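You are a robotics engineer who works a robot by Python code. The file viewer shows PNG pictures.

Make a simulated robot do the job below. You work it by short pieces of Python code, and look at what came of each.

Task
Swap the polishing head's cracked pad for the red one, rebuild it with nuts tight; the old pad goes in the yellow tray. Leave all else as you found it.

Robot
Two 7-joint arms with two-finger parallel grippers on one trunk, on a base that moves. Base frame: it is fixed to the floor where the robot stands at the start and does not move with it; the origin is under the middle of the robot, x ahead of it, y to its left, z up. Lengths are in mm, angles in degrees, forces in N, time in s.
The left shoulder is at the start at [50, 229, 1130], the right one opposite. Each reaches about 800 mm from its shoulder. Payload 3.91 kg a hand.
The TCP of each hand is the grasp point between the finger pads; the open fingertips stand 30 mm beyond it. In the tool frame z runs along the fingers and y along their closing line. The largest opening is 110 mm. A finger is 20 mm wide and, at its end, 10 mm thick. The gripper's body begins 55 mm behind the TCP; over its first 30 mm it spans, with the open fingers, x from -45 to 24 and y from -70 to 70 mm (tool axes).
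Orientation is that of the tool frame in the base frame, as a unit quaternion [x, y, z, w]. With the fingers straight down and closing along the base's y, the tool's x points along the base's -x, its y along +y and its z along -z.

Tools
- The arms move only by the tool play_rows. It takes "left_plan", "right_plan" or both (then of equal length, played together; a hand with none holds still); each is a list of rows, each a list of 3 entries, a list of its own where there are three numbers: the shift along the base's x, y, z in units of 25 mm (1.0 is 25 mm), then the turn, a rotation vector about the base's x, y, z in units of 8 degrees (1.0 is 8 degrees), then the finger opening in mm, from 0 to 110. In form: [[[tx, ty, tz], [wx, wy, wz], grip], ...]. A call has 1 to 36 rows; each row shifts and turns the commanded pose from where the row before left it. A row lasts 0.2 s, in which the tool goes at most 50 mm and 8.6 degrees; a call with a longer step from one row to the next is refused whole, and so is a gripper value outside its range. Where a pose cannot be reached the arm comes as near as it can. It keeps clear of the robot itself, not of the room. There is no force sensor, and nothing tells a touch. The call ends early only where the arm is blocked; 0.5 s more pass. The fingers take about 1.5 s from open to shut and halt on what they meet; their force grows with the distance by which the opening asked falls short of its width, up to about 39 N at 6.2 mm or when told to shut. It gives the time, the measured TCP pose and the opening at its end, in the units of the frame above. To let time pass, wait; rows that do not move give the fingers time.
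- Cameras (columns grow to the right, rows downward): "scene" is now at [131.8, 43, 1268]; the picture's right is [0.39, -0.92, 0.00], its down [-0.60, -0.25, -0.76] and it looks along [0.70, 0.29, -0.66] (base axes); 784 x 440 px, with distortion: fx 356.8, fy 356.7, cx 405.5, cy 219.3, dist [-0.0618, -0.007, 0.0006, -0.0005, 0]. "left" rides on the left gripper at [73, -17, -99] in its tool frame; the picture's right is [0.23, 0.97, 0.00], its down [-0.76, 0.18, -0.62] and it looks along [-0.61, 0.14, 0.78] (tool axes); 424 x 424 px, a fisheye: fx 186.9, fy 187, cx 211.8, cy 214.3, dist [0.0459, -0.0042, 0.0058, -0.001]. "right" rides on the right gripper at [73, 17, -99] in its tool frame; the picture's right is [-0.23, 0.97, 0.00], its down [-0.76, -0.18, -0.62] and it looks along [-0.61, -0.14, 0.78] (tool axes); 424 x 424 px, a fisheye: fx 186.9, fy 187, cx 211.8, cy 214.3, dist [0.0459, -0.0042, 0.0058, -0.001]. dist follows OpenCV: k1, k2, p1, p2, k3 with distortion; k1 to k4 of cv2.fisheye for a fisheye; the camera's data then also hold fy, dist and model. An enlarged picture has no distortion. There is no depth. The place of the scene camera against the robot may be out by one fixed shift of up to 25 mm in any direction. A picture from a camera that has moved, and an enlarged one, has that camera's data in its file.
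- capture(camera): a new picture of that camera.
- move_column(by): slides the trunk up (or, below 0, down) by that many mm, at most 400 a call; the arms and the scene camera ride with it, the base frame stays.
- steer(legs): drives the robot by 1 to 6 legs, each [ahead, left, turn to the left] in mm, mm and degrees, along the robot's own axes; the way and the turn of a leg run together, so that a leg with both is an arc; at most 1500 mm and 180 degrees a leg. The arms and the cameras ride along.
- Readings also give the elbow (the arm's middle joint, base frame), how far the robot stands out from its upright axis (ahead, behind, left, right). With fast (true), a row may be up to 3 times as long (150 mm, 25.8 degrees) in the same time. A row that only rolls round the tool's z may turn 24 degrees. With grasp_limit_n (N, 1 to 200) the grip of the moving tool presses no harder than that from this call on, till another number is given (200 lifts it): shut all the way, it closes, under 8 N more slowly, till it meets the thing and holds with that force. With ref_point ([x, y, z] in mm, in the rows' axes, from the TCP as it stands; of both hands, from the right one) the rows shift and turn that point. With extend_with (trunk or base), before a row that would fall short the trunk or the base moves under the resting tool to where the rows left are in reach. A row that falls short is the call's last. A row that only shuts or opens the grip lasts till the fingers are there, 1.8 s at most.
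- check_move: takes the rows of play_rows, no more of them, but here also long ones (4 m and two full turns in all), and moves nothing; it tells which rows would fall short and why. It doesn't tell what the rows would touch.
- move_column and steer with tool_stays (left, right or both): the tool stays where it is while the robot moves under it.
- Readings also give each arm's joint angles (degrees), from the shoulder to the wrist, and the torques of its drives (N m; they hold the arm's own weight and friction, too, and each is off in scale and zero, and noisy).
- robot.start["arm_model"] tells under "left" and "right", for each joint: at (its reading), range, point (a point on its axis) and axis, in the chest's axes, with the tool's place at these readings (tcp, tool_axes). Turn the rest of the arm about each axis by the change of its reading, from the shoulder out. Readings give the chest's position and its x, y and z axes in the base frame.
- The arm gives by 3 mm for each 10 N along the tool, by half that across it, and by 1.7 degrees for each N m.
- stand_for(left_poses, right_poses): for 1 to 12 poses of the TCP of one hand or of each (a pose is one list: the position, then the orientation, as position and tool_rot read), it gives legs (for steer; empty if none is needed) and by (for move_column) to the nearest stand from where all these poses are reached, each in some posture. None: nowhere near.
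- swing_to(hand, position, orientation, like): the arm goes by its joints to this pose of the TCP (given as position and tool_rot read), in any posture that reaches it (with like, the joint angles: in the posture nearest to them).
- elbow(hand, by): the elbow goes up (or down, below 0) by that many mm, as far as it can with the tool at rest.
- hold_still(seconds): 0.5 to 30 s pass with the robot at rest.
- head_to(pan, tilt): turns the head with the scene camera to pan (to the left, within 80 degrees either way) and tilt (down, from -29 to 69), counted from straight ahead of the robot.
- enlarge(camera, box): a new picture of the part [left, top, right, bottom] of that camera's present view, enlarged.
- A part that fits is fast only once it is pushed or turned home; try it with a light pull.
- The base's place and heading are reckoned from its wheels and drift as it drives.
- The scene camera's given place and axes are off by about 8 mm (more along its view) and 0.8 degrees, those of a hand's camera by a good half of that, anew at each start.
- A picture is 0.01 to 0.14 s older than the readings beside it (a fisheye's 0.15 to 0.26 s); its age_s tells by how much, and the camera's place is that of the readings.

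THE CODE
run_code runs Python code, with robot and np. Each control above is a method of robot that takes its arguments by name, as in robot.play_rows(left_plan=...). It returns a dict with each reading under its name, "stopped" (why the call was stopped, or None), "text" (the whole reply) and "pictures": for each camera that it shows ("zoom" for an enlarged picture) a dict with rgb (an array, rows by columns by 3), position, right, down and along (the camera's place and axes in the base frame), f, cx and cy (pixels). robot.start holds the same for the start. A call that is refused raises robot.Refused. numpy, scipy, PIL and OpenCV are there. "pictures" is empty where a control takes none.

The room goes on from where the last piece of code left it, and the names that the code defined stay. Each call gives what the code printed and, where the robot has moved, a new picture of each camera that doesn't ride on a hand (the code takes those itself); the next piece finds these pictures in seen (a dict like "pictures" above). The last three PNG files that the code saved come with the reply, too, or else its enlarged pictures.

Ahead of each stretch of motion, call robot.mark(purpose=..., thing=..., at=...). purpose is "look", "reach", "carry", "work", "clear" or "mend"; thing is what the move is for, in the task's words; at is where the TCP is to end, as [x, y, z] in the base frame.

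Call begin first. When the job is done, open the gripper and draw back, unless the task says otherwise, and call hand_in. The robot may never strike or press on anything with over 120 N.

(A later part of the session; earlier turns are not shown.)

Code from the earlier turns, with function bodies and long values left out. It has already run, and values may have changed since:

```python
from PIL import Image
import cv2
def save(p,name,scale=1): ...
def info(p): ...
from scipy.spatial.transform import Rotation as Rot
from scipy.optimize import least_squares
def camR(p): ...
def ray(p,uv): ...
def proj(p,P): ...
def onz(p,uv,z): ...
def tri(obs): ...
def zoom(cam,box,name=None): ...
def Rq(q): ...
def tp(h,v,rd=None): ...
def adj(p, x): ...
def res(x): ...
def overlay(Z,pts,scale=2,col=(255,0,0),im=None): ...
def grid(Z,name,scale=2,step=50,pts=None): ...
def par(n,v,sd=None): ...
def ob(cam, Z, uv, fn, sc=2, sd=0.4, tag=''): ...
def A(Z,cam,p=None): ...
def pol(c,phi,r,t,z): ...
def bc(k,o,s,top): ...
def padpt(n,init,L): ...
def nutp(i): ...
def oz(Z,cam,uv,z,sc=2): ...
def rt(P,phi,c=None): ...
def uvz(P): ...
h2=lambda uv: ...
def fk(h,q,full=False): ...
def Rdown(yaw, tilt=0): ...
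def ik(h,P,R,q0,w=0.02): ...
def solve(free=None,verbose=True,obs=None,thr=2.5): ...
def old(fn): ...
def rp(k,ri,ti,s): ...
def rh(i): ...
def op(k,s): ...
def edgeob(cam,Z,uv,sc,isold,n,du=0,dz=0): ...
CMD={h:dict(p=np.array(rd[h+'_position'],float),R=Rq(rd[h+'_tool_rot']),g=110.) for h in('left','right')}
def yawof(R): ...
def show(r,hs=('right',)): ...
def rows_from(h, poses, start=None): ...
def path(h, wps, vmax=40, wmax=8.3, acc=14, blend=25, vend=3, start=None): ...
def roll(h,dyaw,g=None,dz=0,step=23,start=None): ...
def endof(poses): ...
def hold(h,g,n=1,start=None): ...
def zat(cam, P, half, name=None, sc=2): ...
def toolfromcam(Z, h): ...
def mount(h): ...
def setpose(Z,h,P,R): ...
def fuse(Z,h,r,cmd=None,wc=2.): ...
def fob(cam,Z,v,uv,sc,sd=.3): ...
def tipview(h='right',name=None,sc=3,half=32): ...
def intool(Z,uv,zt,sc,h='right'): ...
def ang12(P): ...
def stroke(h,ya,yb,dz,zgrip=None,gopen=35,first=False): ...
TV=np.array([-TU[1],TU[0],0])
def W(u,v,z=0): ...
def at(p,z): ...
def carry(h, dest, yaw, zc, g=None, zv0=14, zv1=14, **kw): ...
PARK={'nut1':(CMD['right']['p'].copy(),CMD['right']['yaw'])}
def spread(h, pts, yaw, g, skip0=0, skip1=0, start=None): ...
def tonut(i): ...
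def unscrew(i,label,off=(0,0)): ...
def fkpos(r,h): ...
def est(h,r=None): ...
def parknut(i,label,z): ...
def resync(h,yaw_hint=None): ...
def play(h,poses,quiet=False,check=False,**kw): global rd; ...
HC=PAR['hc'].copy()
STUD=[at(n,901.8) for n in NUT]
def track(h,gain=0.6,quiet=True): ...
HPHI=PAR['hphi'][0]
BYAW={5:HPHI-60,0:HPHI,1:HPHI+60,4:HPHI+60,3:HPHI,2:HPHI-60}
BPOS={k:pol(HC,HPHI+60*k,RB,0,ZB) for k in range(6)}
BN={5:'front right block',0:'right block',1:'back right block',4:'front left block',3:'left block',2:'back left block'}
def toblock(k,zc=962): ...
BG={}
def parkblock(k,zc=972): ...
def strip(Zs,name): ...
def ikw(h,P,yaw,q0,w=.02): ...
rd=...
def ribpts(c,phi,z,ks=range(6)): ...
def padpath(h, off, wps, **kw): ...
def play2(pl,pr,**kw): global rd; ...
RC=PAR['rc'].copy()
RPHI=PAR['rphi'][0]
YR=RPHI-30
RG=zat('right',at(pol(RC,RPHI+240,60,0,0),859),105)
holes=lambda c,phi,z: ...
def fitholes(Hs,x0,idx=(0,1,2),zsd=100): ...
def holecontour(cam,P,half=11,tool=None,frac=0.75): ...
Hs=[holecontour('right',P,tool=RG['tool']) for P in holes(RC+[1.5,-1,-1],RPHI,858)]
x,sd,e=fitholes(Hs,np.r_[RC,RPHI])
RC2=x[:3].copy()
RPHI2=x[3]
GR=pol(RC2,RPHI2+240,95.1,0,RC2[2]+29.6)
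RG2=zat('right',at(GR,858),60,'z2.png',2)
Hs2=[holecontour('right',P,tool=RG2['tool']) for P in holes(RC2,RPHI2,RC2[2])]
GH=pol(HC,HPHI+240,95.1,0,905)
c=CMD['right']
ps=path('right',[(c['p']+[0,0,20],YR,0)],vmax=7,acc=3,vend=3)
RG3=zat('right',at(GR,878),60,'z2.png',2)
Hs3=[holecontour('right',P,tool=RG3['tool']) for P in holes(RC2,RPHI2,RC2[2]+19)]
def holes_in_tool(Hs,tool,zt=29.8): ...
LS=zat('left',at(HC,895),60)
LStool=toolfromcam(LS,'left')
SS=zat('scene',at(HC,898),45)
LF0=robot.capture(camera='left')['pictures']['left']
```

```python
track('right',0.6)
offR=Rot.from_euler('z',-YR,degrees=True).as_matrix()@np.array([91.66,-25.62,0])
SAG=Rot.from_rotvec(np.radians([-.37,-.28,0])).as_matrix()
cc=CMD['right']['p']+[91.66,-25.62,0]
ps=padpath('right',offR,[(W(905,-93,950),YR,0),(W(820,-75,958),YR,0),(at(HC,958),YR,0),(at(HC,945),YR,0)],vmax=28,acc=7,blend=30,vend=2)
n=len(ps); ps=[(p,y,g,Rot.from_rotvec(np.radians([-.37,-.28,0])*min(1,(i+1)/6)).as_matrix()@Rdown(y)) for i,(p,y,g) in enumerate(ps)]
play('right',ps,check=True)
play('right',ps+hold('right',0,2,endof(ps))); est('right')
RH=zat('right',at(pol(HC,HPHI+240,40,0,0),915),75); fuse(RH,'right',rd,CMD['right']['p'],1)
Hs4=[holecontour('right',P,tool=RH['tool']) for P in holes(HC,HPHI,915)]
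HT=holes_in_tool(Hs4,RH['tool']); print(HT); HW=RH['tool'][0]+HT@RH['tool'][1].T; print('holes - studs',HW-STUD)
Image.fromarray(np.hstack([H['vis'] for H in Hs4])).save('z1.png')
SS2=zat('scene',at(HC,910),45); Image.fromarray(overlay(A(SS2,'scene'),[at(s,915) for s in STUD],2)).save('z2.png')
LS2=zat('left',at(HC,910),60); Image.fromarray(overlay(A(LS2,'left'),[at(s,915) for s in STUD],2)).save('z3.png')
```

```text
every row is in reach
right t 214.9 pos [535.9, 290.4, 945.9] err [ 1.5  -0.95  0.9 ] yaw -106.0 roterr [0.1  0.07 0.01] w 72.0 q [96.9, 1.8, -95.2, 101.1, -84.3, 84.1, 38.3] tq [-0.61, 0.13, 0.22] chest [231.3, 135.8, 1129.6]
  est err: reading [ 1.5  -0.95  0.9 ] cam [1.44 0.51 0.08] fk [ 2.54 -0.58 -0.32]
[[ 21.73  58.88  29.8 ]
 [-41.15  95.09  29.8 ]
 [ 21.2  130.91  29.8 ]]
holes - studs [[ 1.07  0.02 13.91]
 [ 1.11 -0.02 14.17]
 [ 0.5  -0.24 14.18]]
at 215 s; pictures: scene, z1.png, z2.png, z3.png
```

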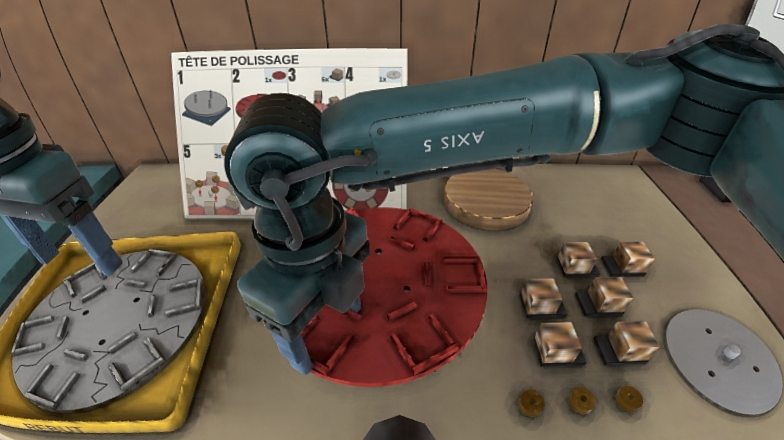

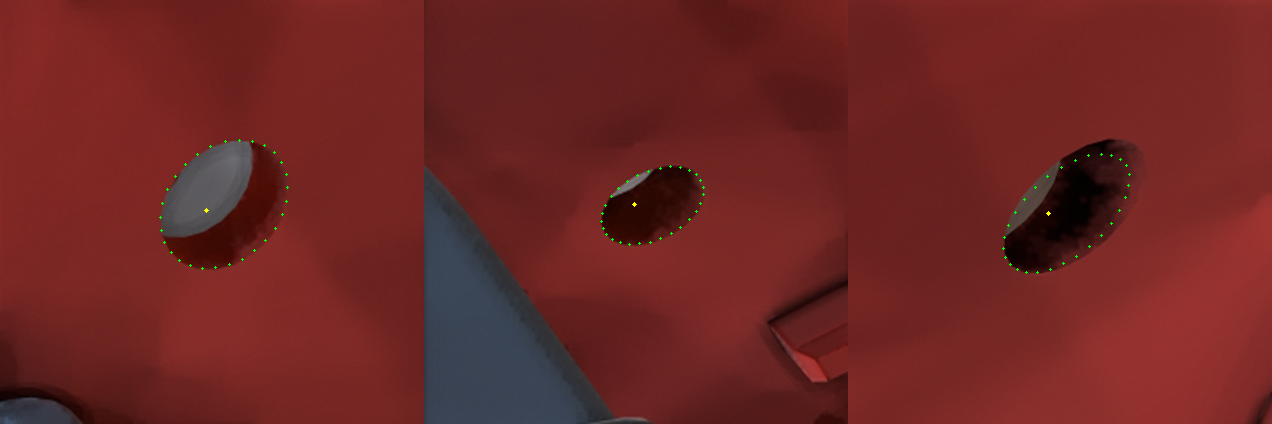

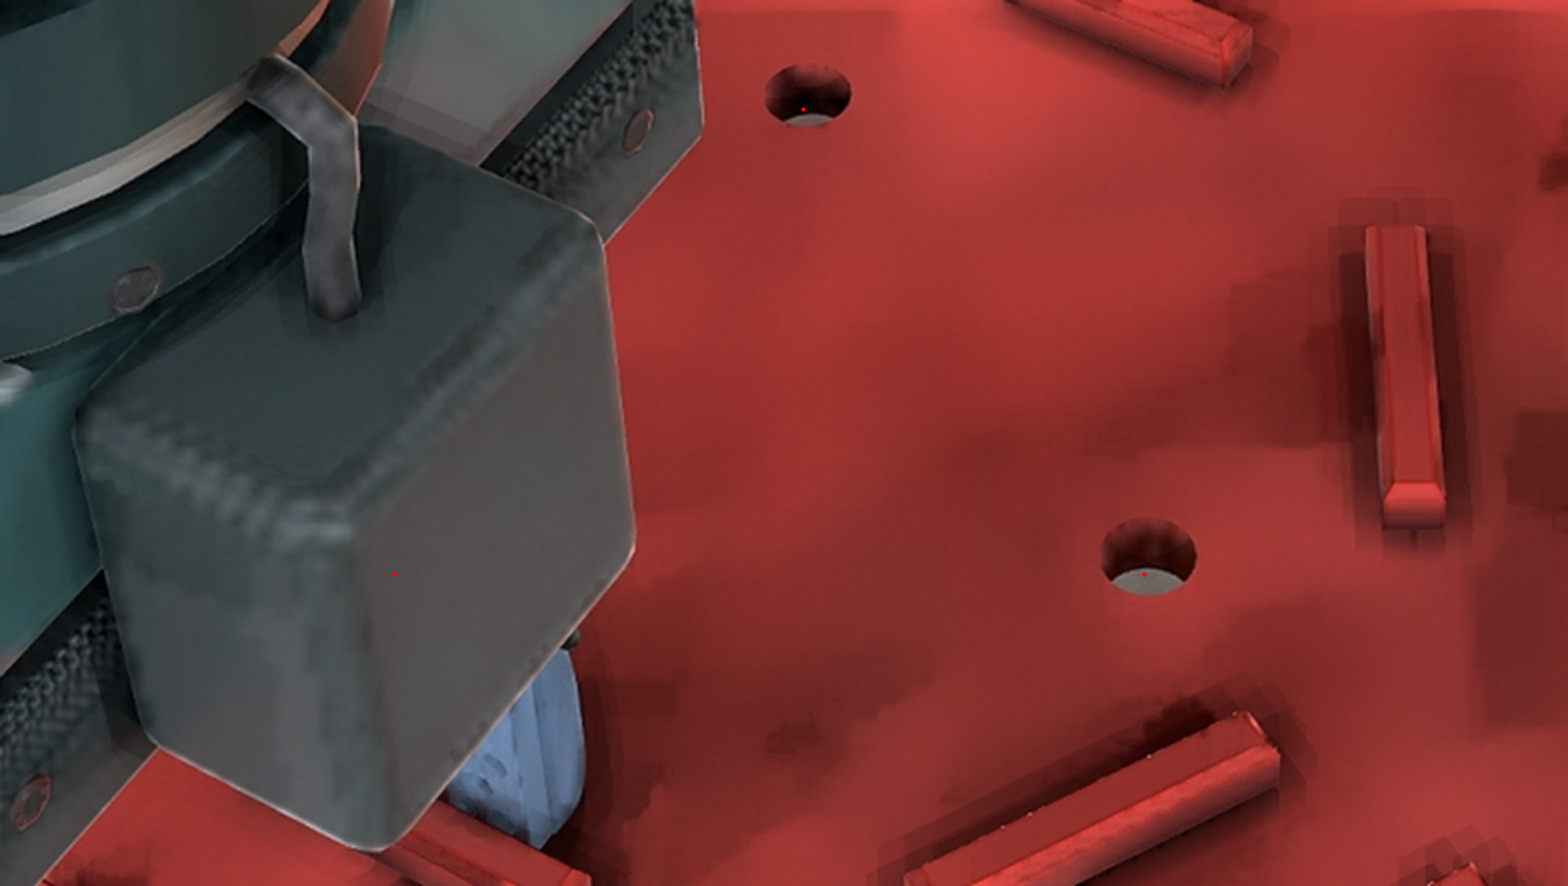

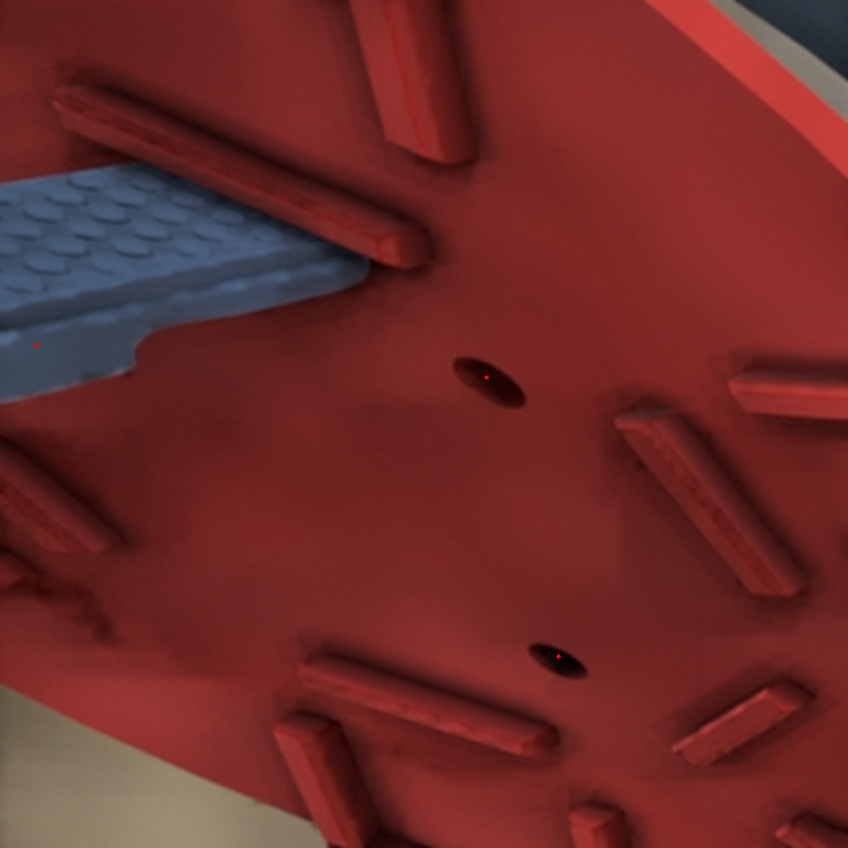

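```python
c=CMD['right']; Rk=c['R']; p0=c['p']+[-1.3,0,0]
ps=[(p0+[0,0,-dz],YR,0,Rk) for dz in (1.5,3,4.5,6,7.5,9,11,13,15.5,18)]
play('right',ps+[ps[-1]]); est('right'); print(rd['right_joint torques'])
SS3=zat('scene',at(HC,900),60,'z2.png',2)
RH2=zat('right',at(pol(HC,HPHI+240,20,0,0),897),60,'z1.png',2)
```

```text
right t 217.4 pos [534.7, 290.8, 925.8] err [ 1.6  -0.55 -1.2 ] yaw -106.0 roterr [0.  0.  0.1] w 72.0 q [95.2, 1.4, -97.0, 101.3, -86.3, 82.6, 38.8] tq [-0.72, 0.1, 0.24] chest [231.3, 135.8, 1129.5]
  est err: reading [ 1.6  -0.55 -1.2 ] cam [-0.62 -0.14 -0.93] fk [ 1.32 -0.57 -0.99]
[16.79, 1.61, 8.12, 0.15, -0.72, 0.1, 0.24]
at 217 s; pictures: scene, z2.png, z1.png
```

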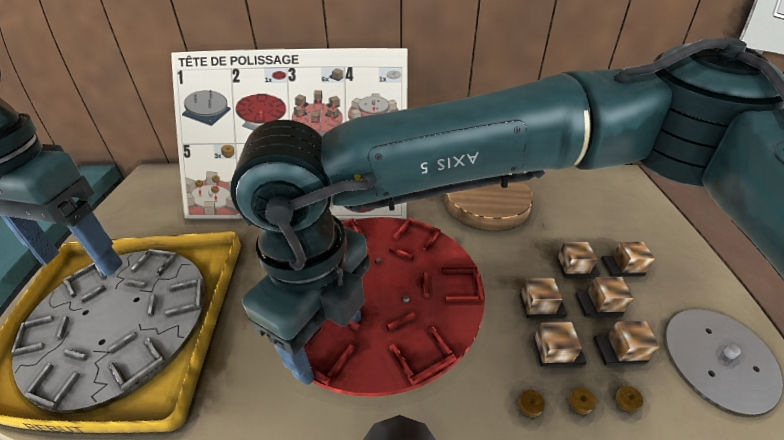

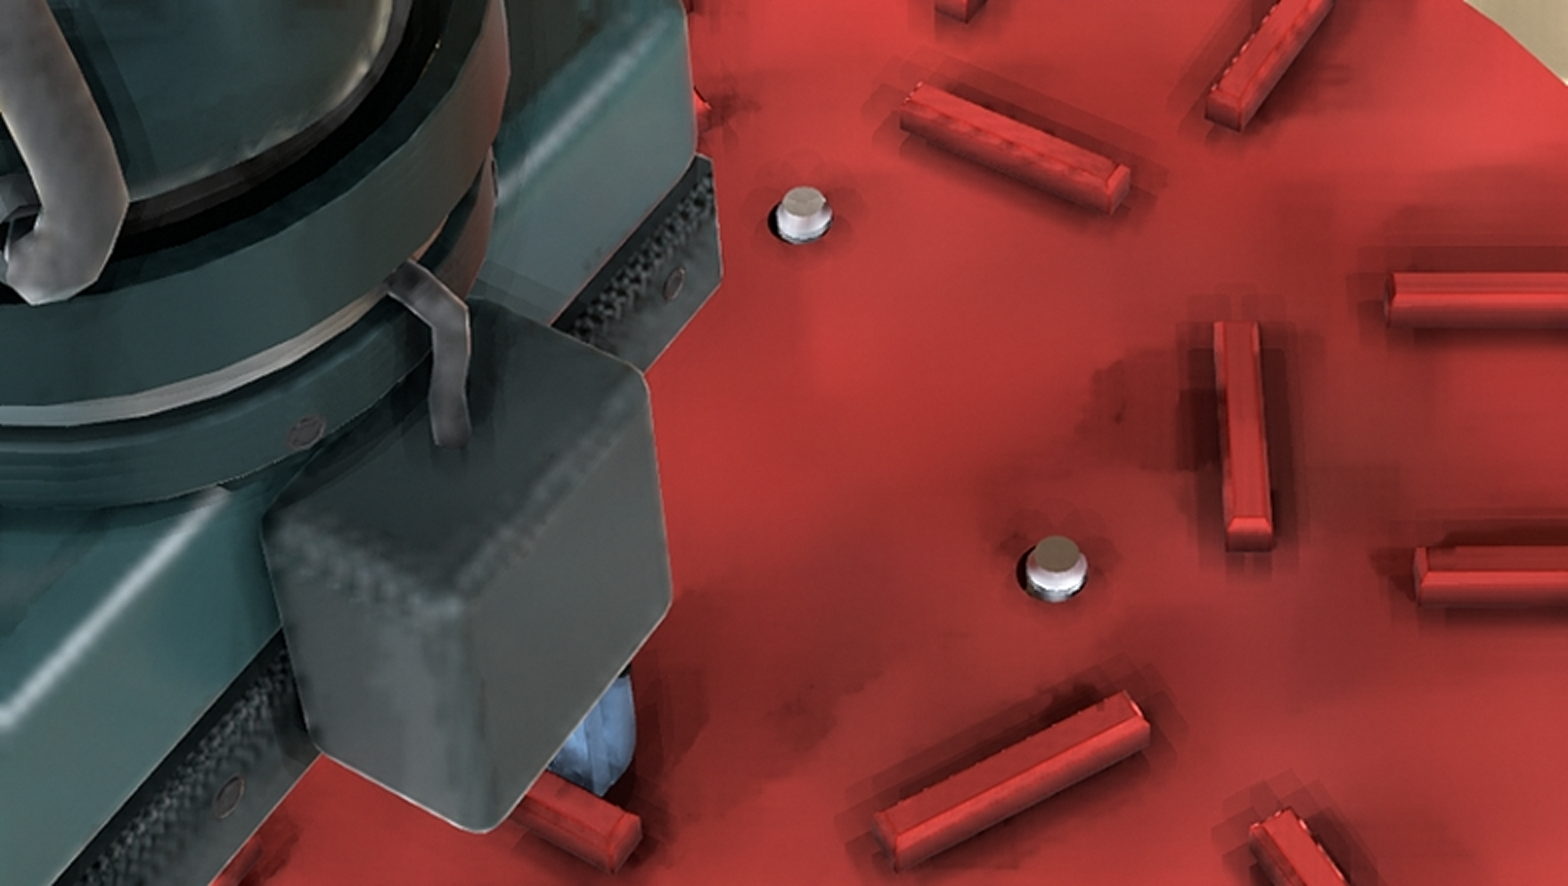

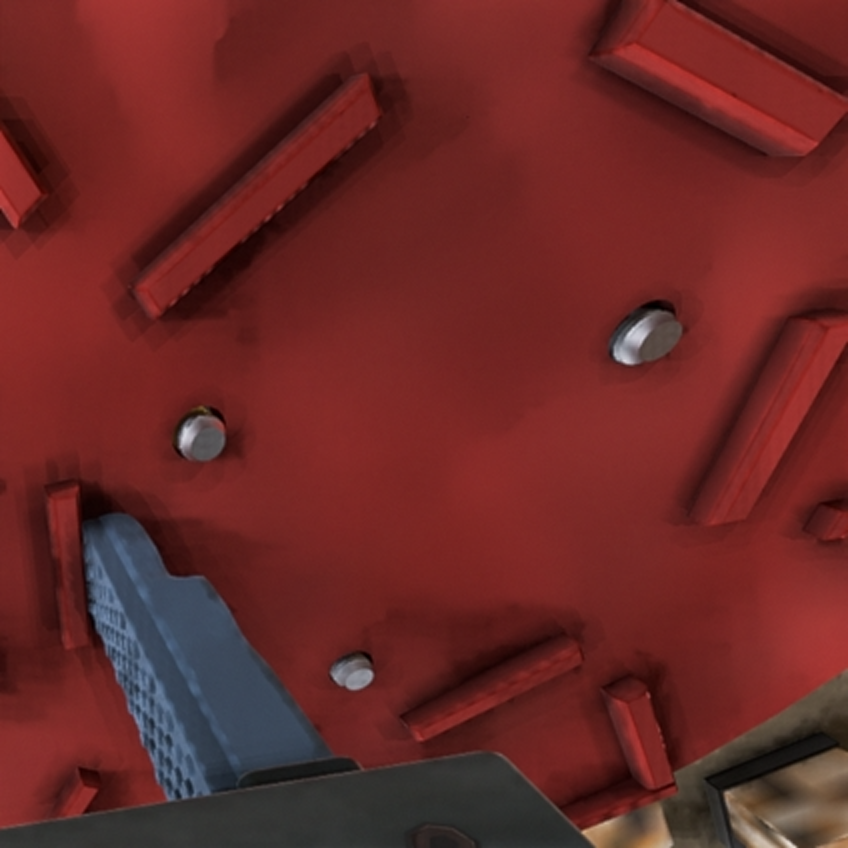

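```python
c=CMD['right']; p0=c['p']-0.4*TV
zs=[923.5,919.5,915.5,912,909,907,905.7,905.0]
ps=[(at(p0,z),YR,0,Rk) for z in zs[:-2]]+[(at(p0,z),YR,0,Rdown(YR)) for z in zs[-2:]]
play('right',ps); est('right'); print(rd['right_joint torques'])
robot.mark(purpose='clear',thing='red pad',at=CMD['right']['p'].tolist())
play('right',hold('right',82,2)); est('right')
SS4=zat('scene',at(HC,880),100); Image.fromarray(overlay(A(SS4,'scene'),ribpts(HC,HPHI,875.2)+STUD,2)).save('z2.png')
RH3=zat('right',at(pol(HC,HPHI+240,20,0,0),876),75); fuse(RH3,'right',rd,CMD['right']['p'],0); Image.fromarray(overlay(A(RH3,'right'),ribpts(HC,HPHI,875.2)+STUD,2)).save('z1.png')
```

```text
right t 219.2 pos [532.3, 291.5, 905.8] err [-0.9   0.53  0.8 ] yaw -106.0 roterr [ 0.14 -0.18  0.1 ] w 72.0 q [93.2, 1.4, -99.1, 101.4, -88.9, 80.4, 39.1] tq [-0.6, 0.14, 0.24] chest [231.3, 135.7, 1129.5]
  est err: reading [-0.9   0.53  0.8 ] cam [ 0.98  1.32 -0.87] fk [ 1.04 -0.36 -0.32]
[17.15, 1.29, 7.71, 0.41, -0.6, 0.14, 0.24]
right t 219.9 pos [534.4, 290.8, 905.6] err [ 1.2  -0.17  0.6 ] yaw -106.0 roterr [ 0.14 -0.18  0.1 ] w 81.6 q [93.2, 1.5, -99.1, 101.3, -88.8, 80.4, 38.9] tq [-0.23, -0.06, 0.26] chest [231.0, 135.7, 1129.6]
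  est err: reading [ 1.2  -0.17  0.6 ] cam [ 0.97 -0.4  -0.46] fk [ 1.7  -0.61 -0.05]
at 220 s; pictures: scene, z2.png, z1.png
```

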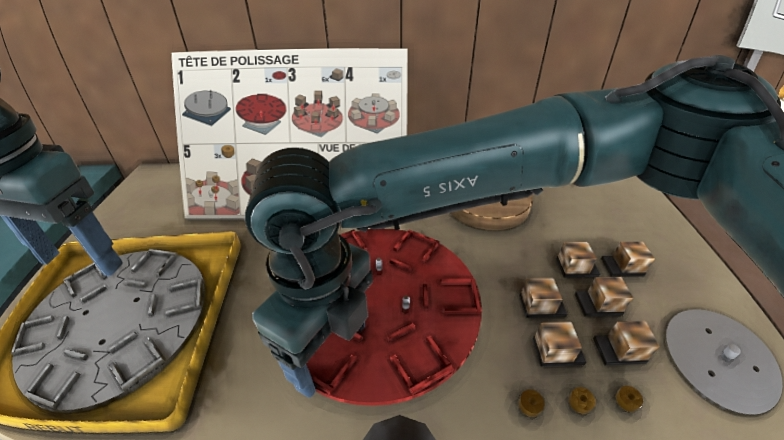

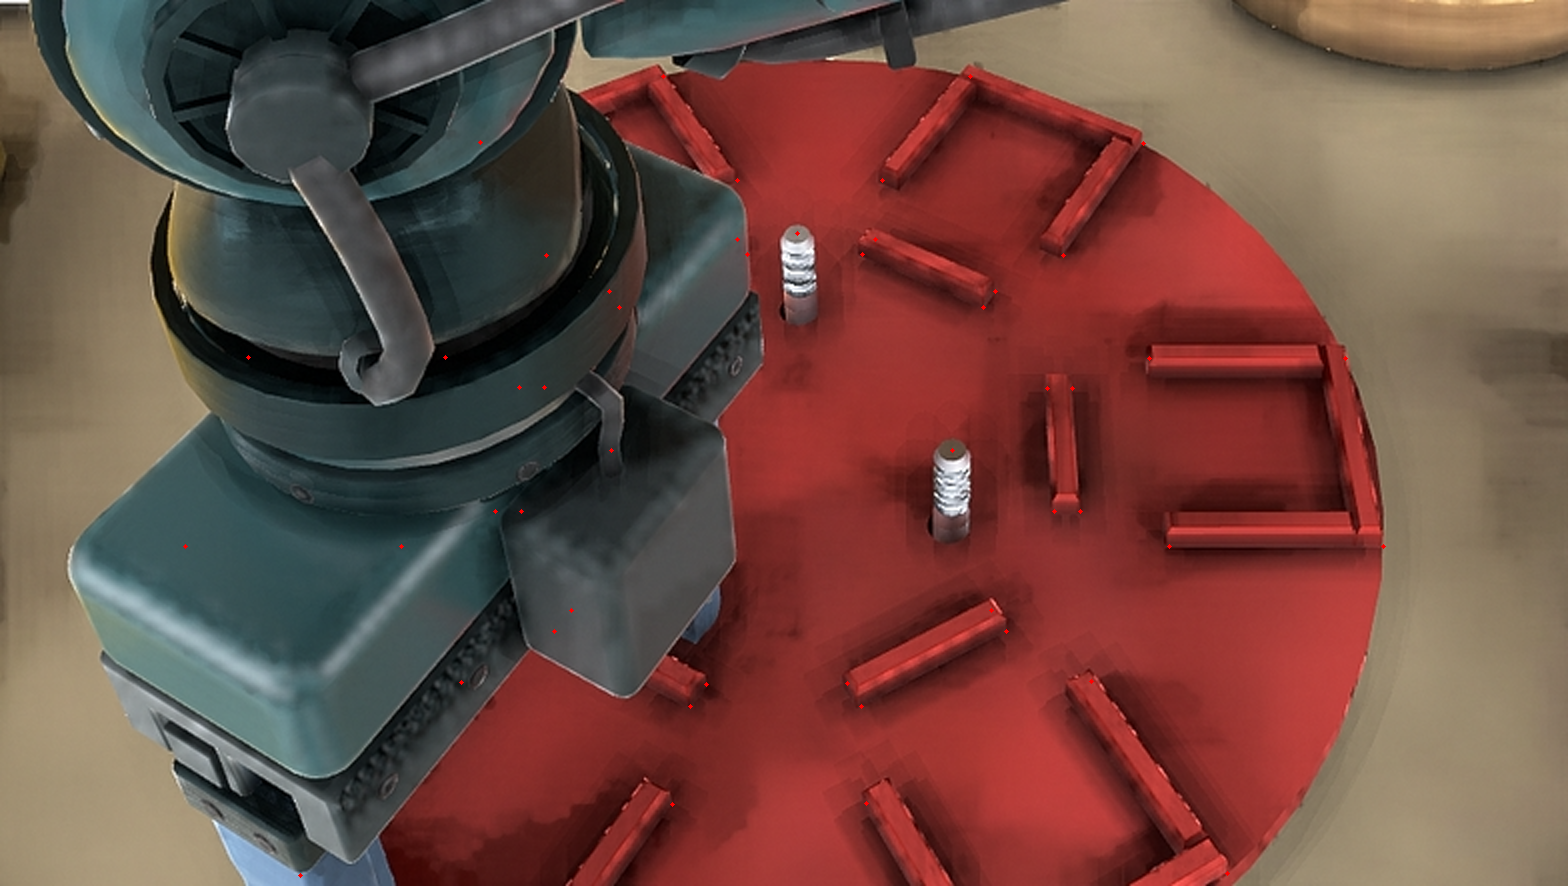

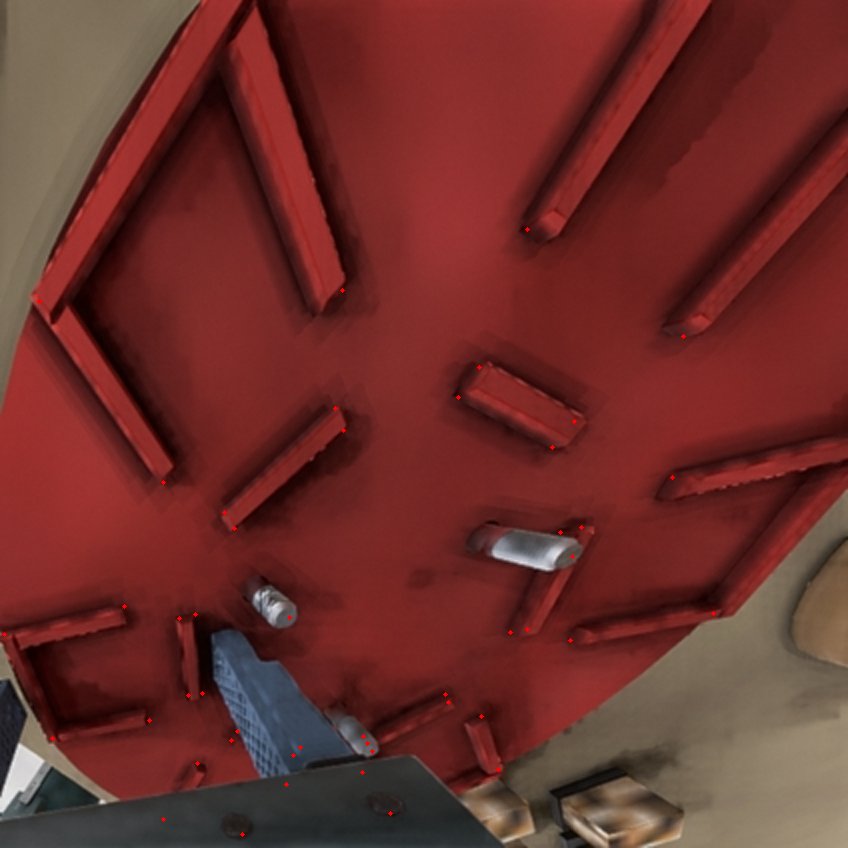

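```python
from scipy.ndimage import map_coordinates,gaussian_filter1d
def sample(Z,cam,P):
    u=proj(A(Z,cam),P.reshape(-1,3)); im=np.asarray(Z['rgb']).astype(float)
    return np.stack([map_coordinates(im[...,c],[u[:,1],u[:,0]],order=1,mode='nearest') for c in range(3)],-1).reshape(*P.shape[:-1],3)
def edge_x(Z,x0,zt,span=4,mode='bright'):
    P,R=Z['tool']; xs=np.arange(x0-span,x0+span,.1); ys=np.linspace(-13,13,27)
    G=np.stack(np.meshgrid(xs,ys,[zt],indexing='ij'),-1)[:,:,0]; S=sample(Z,'right',P+G@R.T)
    S=np.log(S+12); g=gaussian_filter1d(S,2.5,axis=0,order=1)
    s=-g.mean((1,2)) if mode=='bright' else np.linalg.norm(g,axis=2).mean(1)
    i=np.argmax(s[3:-3])+3; return xs[i]
def blockinhand(Z):
    a=edge_x(Z,20,37.3); b=edge_x(Z,-20,5.1,mode='any')
    # a = 20+dx+0.39dz ; b = -20+dx+0.9dz   (dz along the tool, down)
    dz=((b+20)-(a-20))/(0.9-0.39); return a,b,a-20-0.39*dz,dz
for k in BG: print(k,np.round(blockinhand(BG[k]),2),'tool-BPOS in tool',(BG[k]['tool'][0]-BPOS[k])@BG[k]['tool'][1])
CMD['right']['p']=CMD['right']['p']+[1.0,-0.3,0]
def fetchblock(k,zc=962):
    c=CMD['right']; D,yaw=PARK[k]
    d=(D-c['p'])[:2]; v=c['p']@TV; f=np.clip((-75-v)/(d@TV[:2]),0.2,.85)
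    pts=[at(c['p'],zc),at(c['p'][:2]+d*f,zc),at(D,910),D]
    robot.mark(purpose='reach',thing=BN[k],at=D.tolist())
    play('right',path('right',spread('right',pts,yaw,50,1,1),blend=20),quiet=True); e=track('right')
    play('right',hold('right',0,1)); Z=tipview(half=55); print('  approach err',e,'in hand',np.round(blockinhand(Z),2)); return Z
BF={}
BF[2]=fetchblock(2,zc=948); strip([BG[2],BF[2]],'z1.png')
SS5=zat('scene',at(HC,870),125); Image.fromarray(overlay(A(SS5,'scene'),ribpts(HC,HPHI,875.2)+STUD,2)).save('z2.png')
```

```text
5 [ 19.3  -21.6   -0.01  -1.76] tool-BPOS in tool [ 0.55 -0.79  0.49]
0 [ 18.8  -22.    -0.59  -1.57] tool-BPOS in tool [ 0.51 -0.04  0.41]
1 [ 19.8  -20.8    0.26  -1.18] tool-BPOS in tool [0.51 0.41 0.25]
4 [ 21.3  -19.8    2.14  -2.16] tool-BPOS in tool [ 0.1  -0.24  0.17]
3 [ 22.   -18.5    2.38  -0.98] tool-BPOS in tool [-0.61  0.3  -0.2 ]
2 [ 20.7  -20.1    1.31  -1.57] tool-BPOS in tool [ 0.04 -0.17  0.23]
right t 224.3 pos [798.0, -14.9, 865.8] err [ 0.79 -0.76  0.45] yaw -76.0 roterr [-0.02  0.16  0.15] w 38.8 q [88.1, 47.7, -100.5, 85.7, -90.2, 78.0, -52.4] tq [-0.11, -0.17, 0.24] chest [229.6, 136.7, 1129.3]
  approach err [ 1.4  -1.69 -0.82] in hand [ 21.1  -20.1    2.02  -2.35]
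at 224 s; pictures: scene, z1.png, z2.png
```

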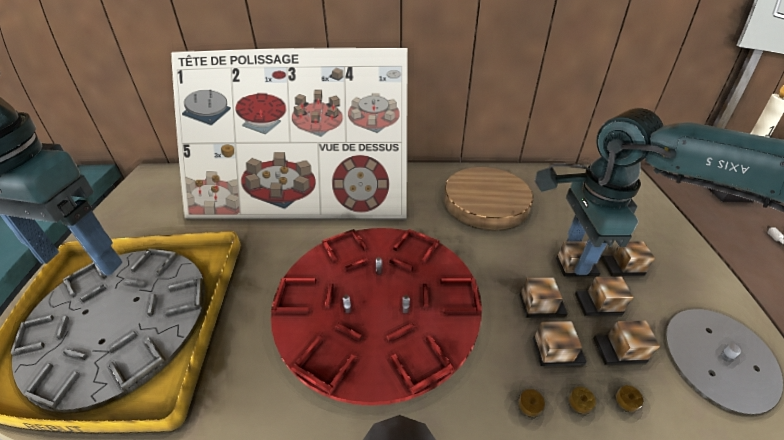

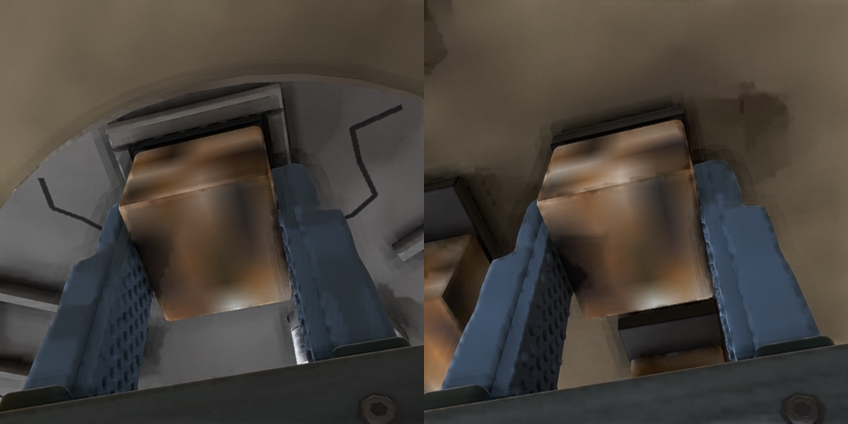

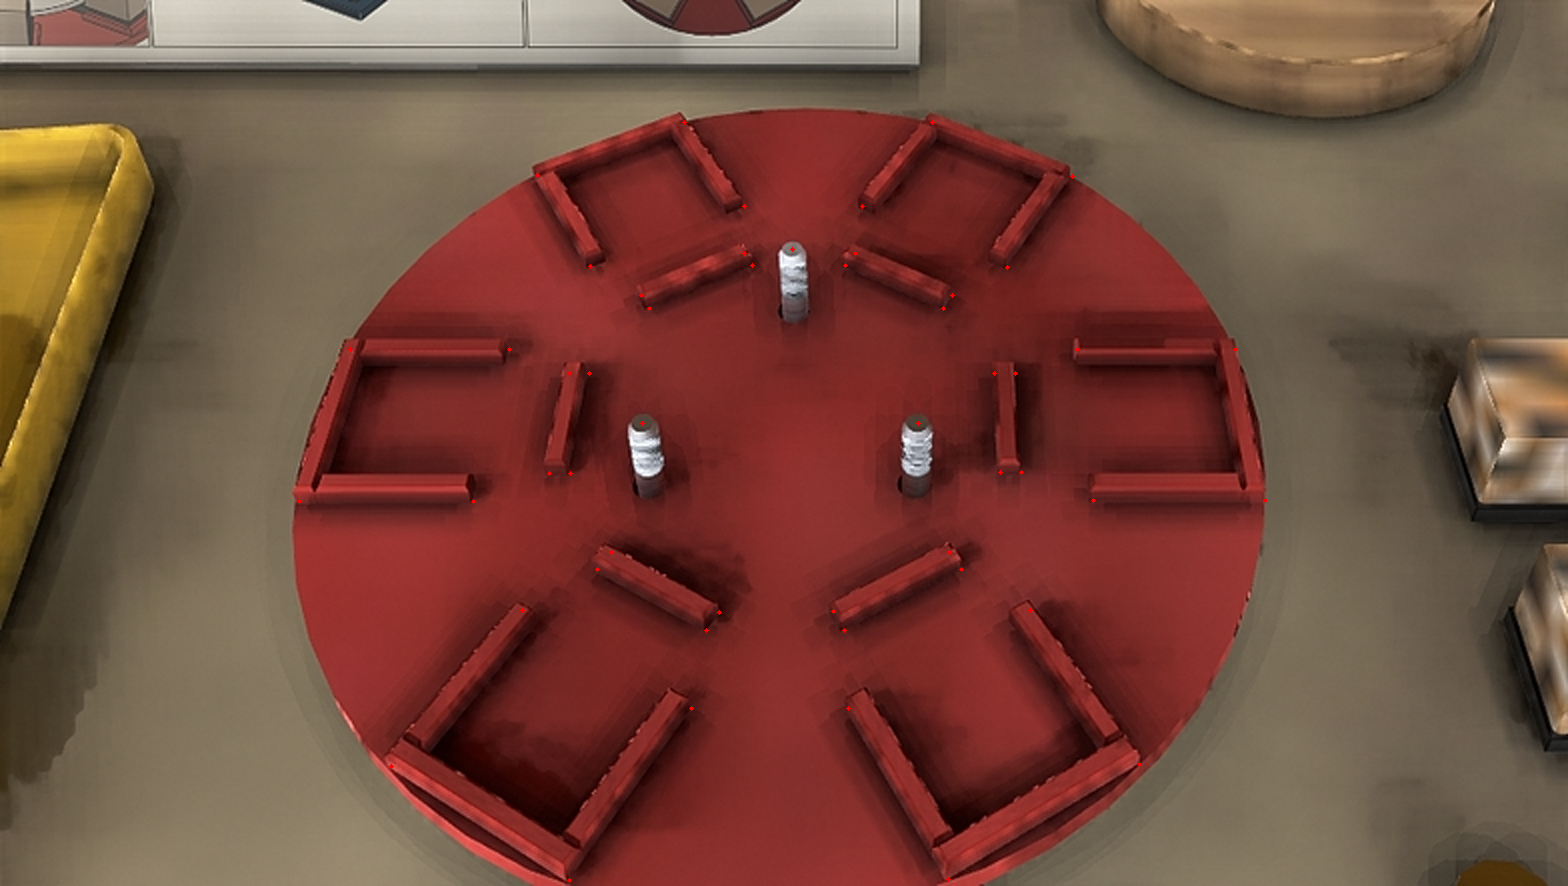

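```python
HC2=HC+0.5*TV[:2]
def blocktarget(k):
    a,b,m,dz=blockinhand(BF[k]); dz=0.7*(dz+1.5); x=((a-20-0.39*(dz-1.5))+(b+20-0.9*(dz-1.5)))/2-1.1
    T=pol(HC2,HPHI+60*k,103.8,0,875.2+45.8+dz)-Rdown(BYAW[k])@[x,0,0]; return T
def hoverblock(k,zc=962):
    c=CMD['right']; T=blocktarget(k); H=T+[0,0,10]
    d=(T-c['p'])[:2]; v=c['p']@TV; f=np.clip((-75-v)/(d@TV[:2]),0.15,.8)
    pts=[at(c['p'],920),at(c['p'][:2]+d*f,zc),at(T,zc),H]
    robot.mark(purpose='carry',thing=BN[k],at=T.tolist())
    ps=path('right',spread('right',pts,BYAW[k],0,1,1),blend=18,vend=2)
    play('right',ps+hold('right',0,1,endof(ps))); est('right')
    Z=zat('right',T+[0,0,-40]+CMD['right']['R']@[18,0,0],55); fuse(Z,'right',rd,CMD['right']['p'],1)
    tops=[pol(HC2,HPHI+60*k,r_,s_*t,881.2) for r_,t in((129.7,25.3),(126.2,21.7),(85.2,21.7),(85.2,25.3),(60.3,16.2),(63.8,16.2)) for s_ in(-1,1)]
    im=overlay(A(Z,'right'),ribpts(HC2,HPHI,875.2)+STUD,3,(0,255,0)); overlay(A(Z,'right'),tops,3,(255,255,0),im)
    overlay(A(Z,'right'),[pol(HC2,a,134.3,0,875.2) for a in range(0,360,6)],3,(0,255,255),im)
    Image.fromarray(im).save('z1.png'); print('target',T,'fused - hover',Z['tool'][0]-H); return Z,T
BH={}
BH[2]=hoverblock(2)
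Z=zat('scene',at(BPOS[2],885),45); Image.fromarray(overlay(A(Z,'scene'),ribpts(HC2,HPHI,875.2)+STUD,2,(0,255,0))).save('z2.png')
```

```text
right t 227.9 pos [698.0, 338.4, 930.8] err [-2.09  0.63  0.4 ] yaw -136.0 roterr [ 0.21 -0.53  0.43] w 38.8 q [93.8, -6.3, -98.2, 58.9, -82.6, 84.4, 34.0] tq [-0.12, -0.07, 0.19] chest [229.7, 136.8, 1129.0]
  est err: reading [-2.09  0.63  0.4 ] cam [-1.16  1.49  0.19] fk [-2.14  1.76  0.46]
target [700.09 337.77 920.4 ] fused - hover [-1.08  0.7   0.2 ]
at 228 s; pictures: scene, z1.png, z2.png
```

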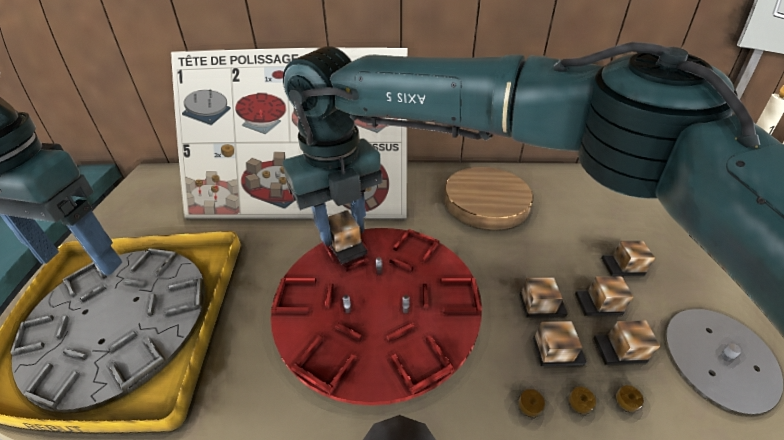

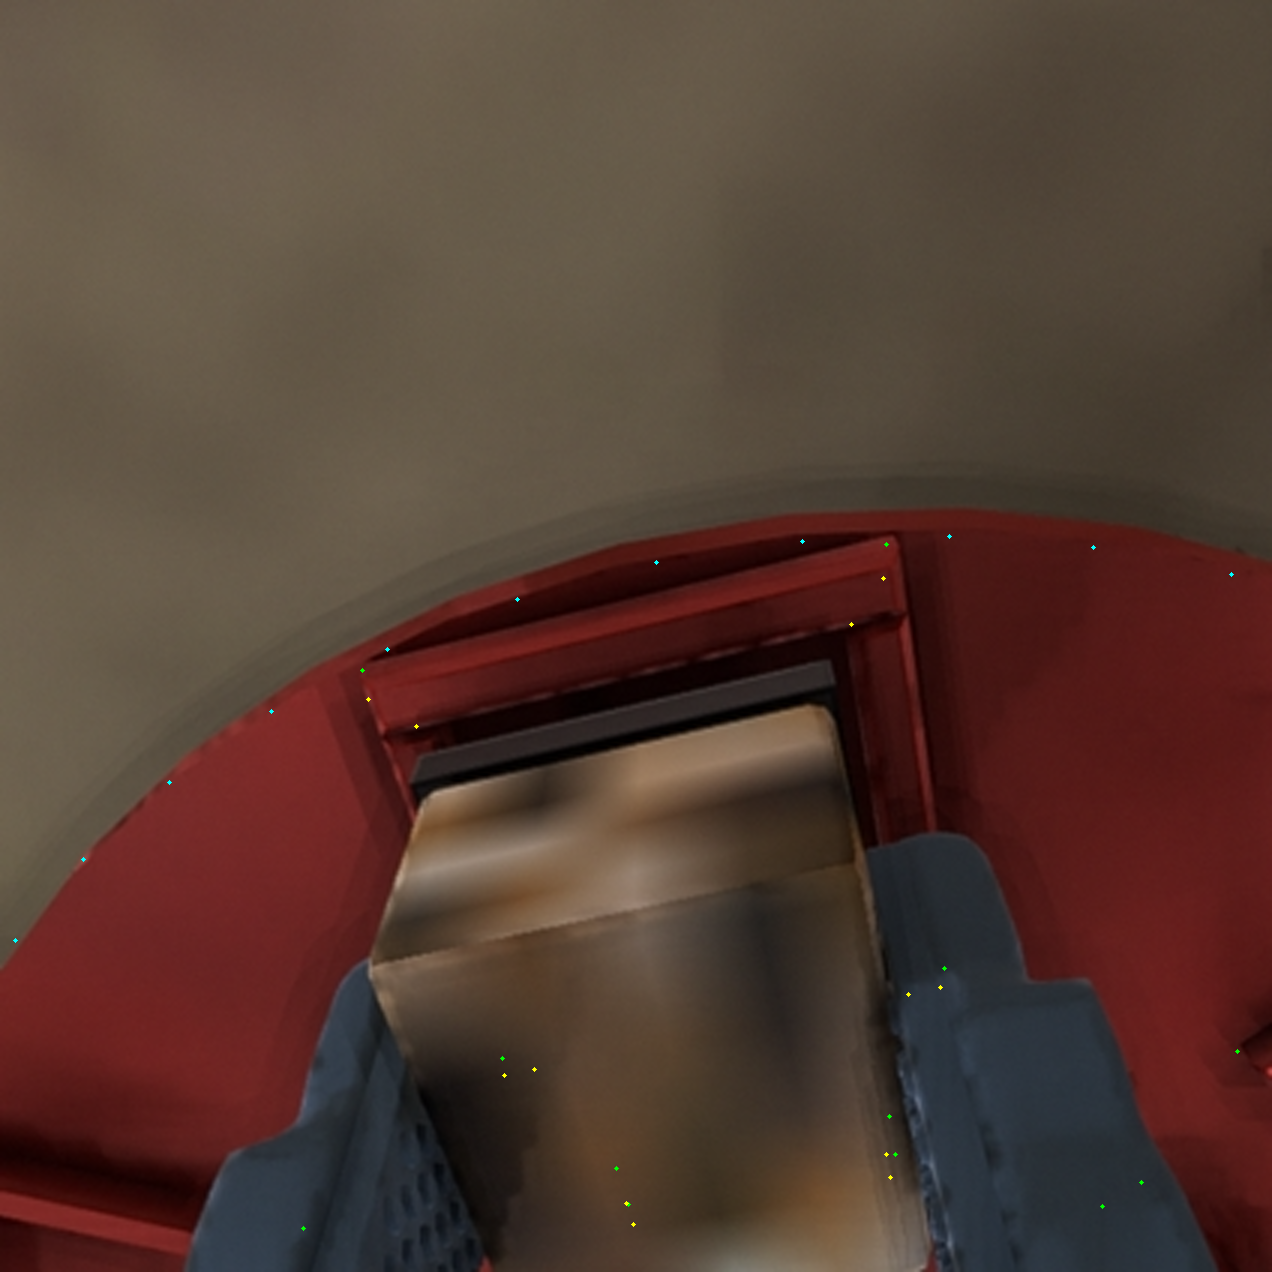

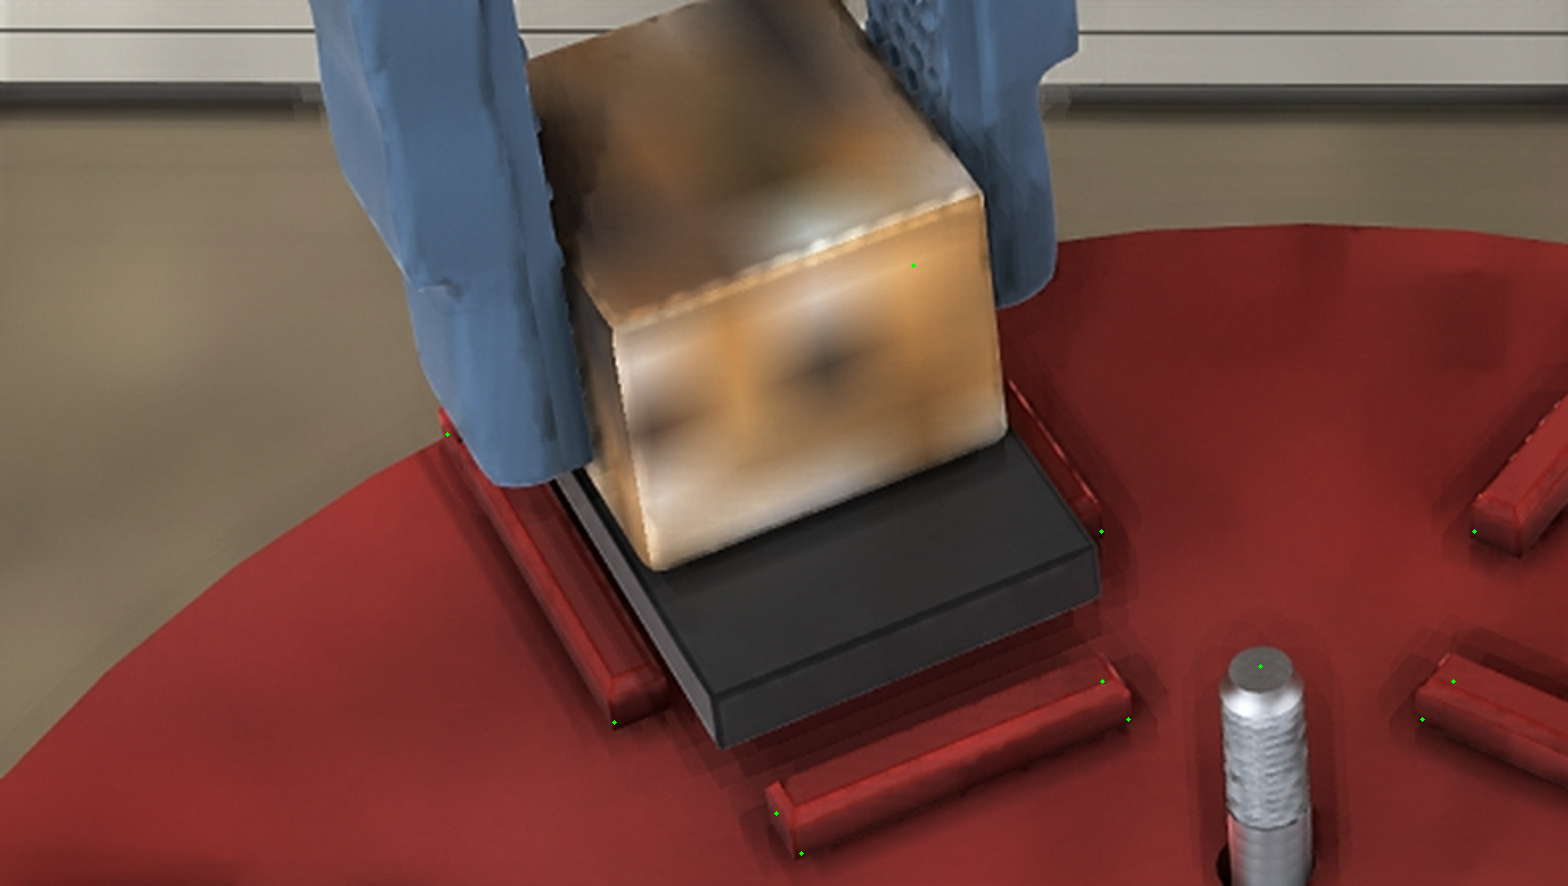

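```python
print('foot inner corners (r,t)',rt(oz(Z,'scene',[(722,749),(1100,595)],885.5),HPHI+120,HC2))
def insertblock(k,err,press=0.8):
    Z,T=BH[k]; CMD['right']['p']=CMD['right']['p']+err; y=BYAW[k]
    ps=[(T+[0,0,dz],y,0) for dz in (8.5,7,5,3,1,-press)]
    play('right',ps+[ps[-1]]); 
    Za=tipview(half=55); print('  in hand',np.round(blockinhand(Za),2),'z',np.round((rd['right_position'][2]+toolfromcam(Za,'right')[0][2])/2-T[2],2))
    robot.mark(purpose='clear',thing=BN[k],at=T.tolist())
    play('right',hold('right',50,1),quiet=True); track('right',0.5)
    Zb=tipview(half=55); return Za,Zb
BI={}
BI[2]=insertblock(2,[-1.7,0.7,0.2]); strip([BG[2],*BI[2]],'z1.png')
def blockpts(k,c=None):
    c=HC2 if c is None else c
    return [pol(c,HPHI+60*k,r_,s_*18.8,z) for r_ in(83.06,123.15) for s_ in(-1,1) for z in(915.9,883.7)]
Z=zat('scene',at(BPOS[2],885),45); Image.fromarray(overlay(A(Z,'scene'),blockpts(2)+STUD,2,(0,255,0))).save('z2.png')
```

```text
foot inner corners (r,t) [[ 65.97  21.44]
 [ 66.45 -18.58]]
right t 229.4 pos [699.8, 336.4, 921.9] err [-0.29 -1.37  2.3 ] yaw -136.0 roterr [ 0.13 -0.32  0.33] w 38.8 q [92.8, -6.4, -98.8, 58.3, -83.1, 83.7, 33.5] tq [-0.51, -0.34, 0.15] chest [229.3, 136.7, 1129.0]
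  in hand [ 21.1  -20.     1.94  -2.16] z 0.73
at 230 s; pictures: scene, z1.png, z2.png
```

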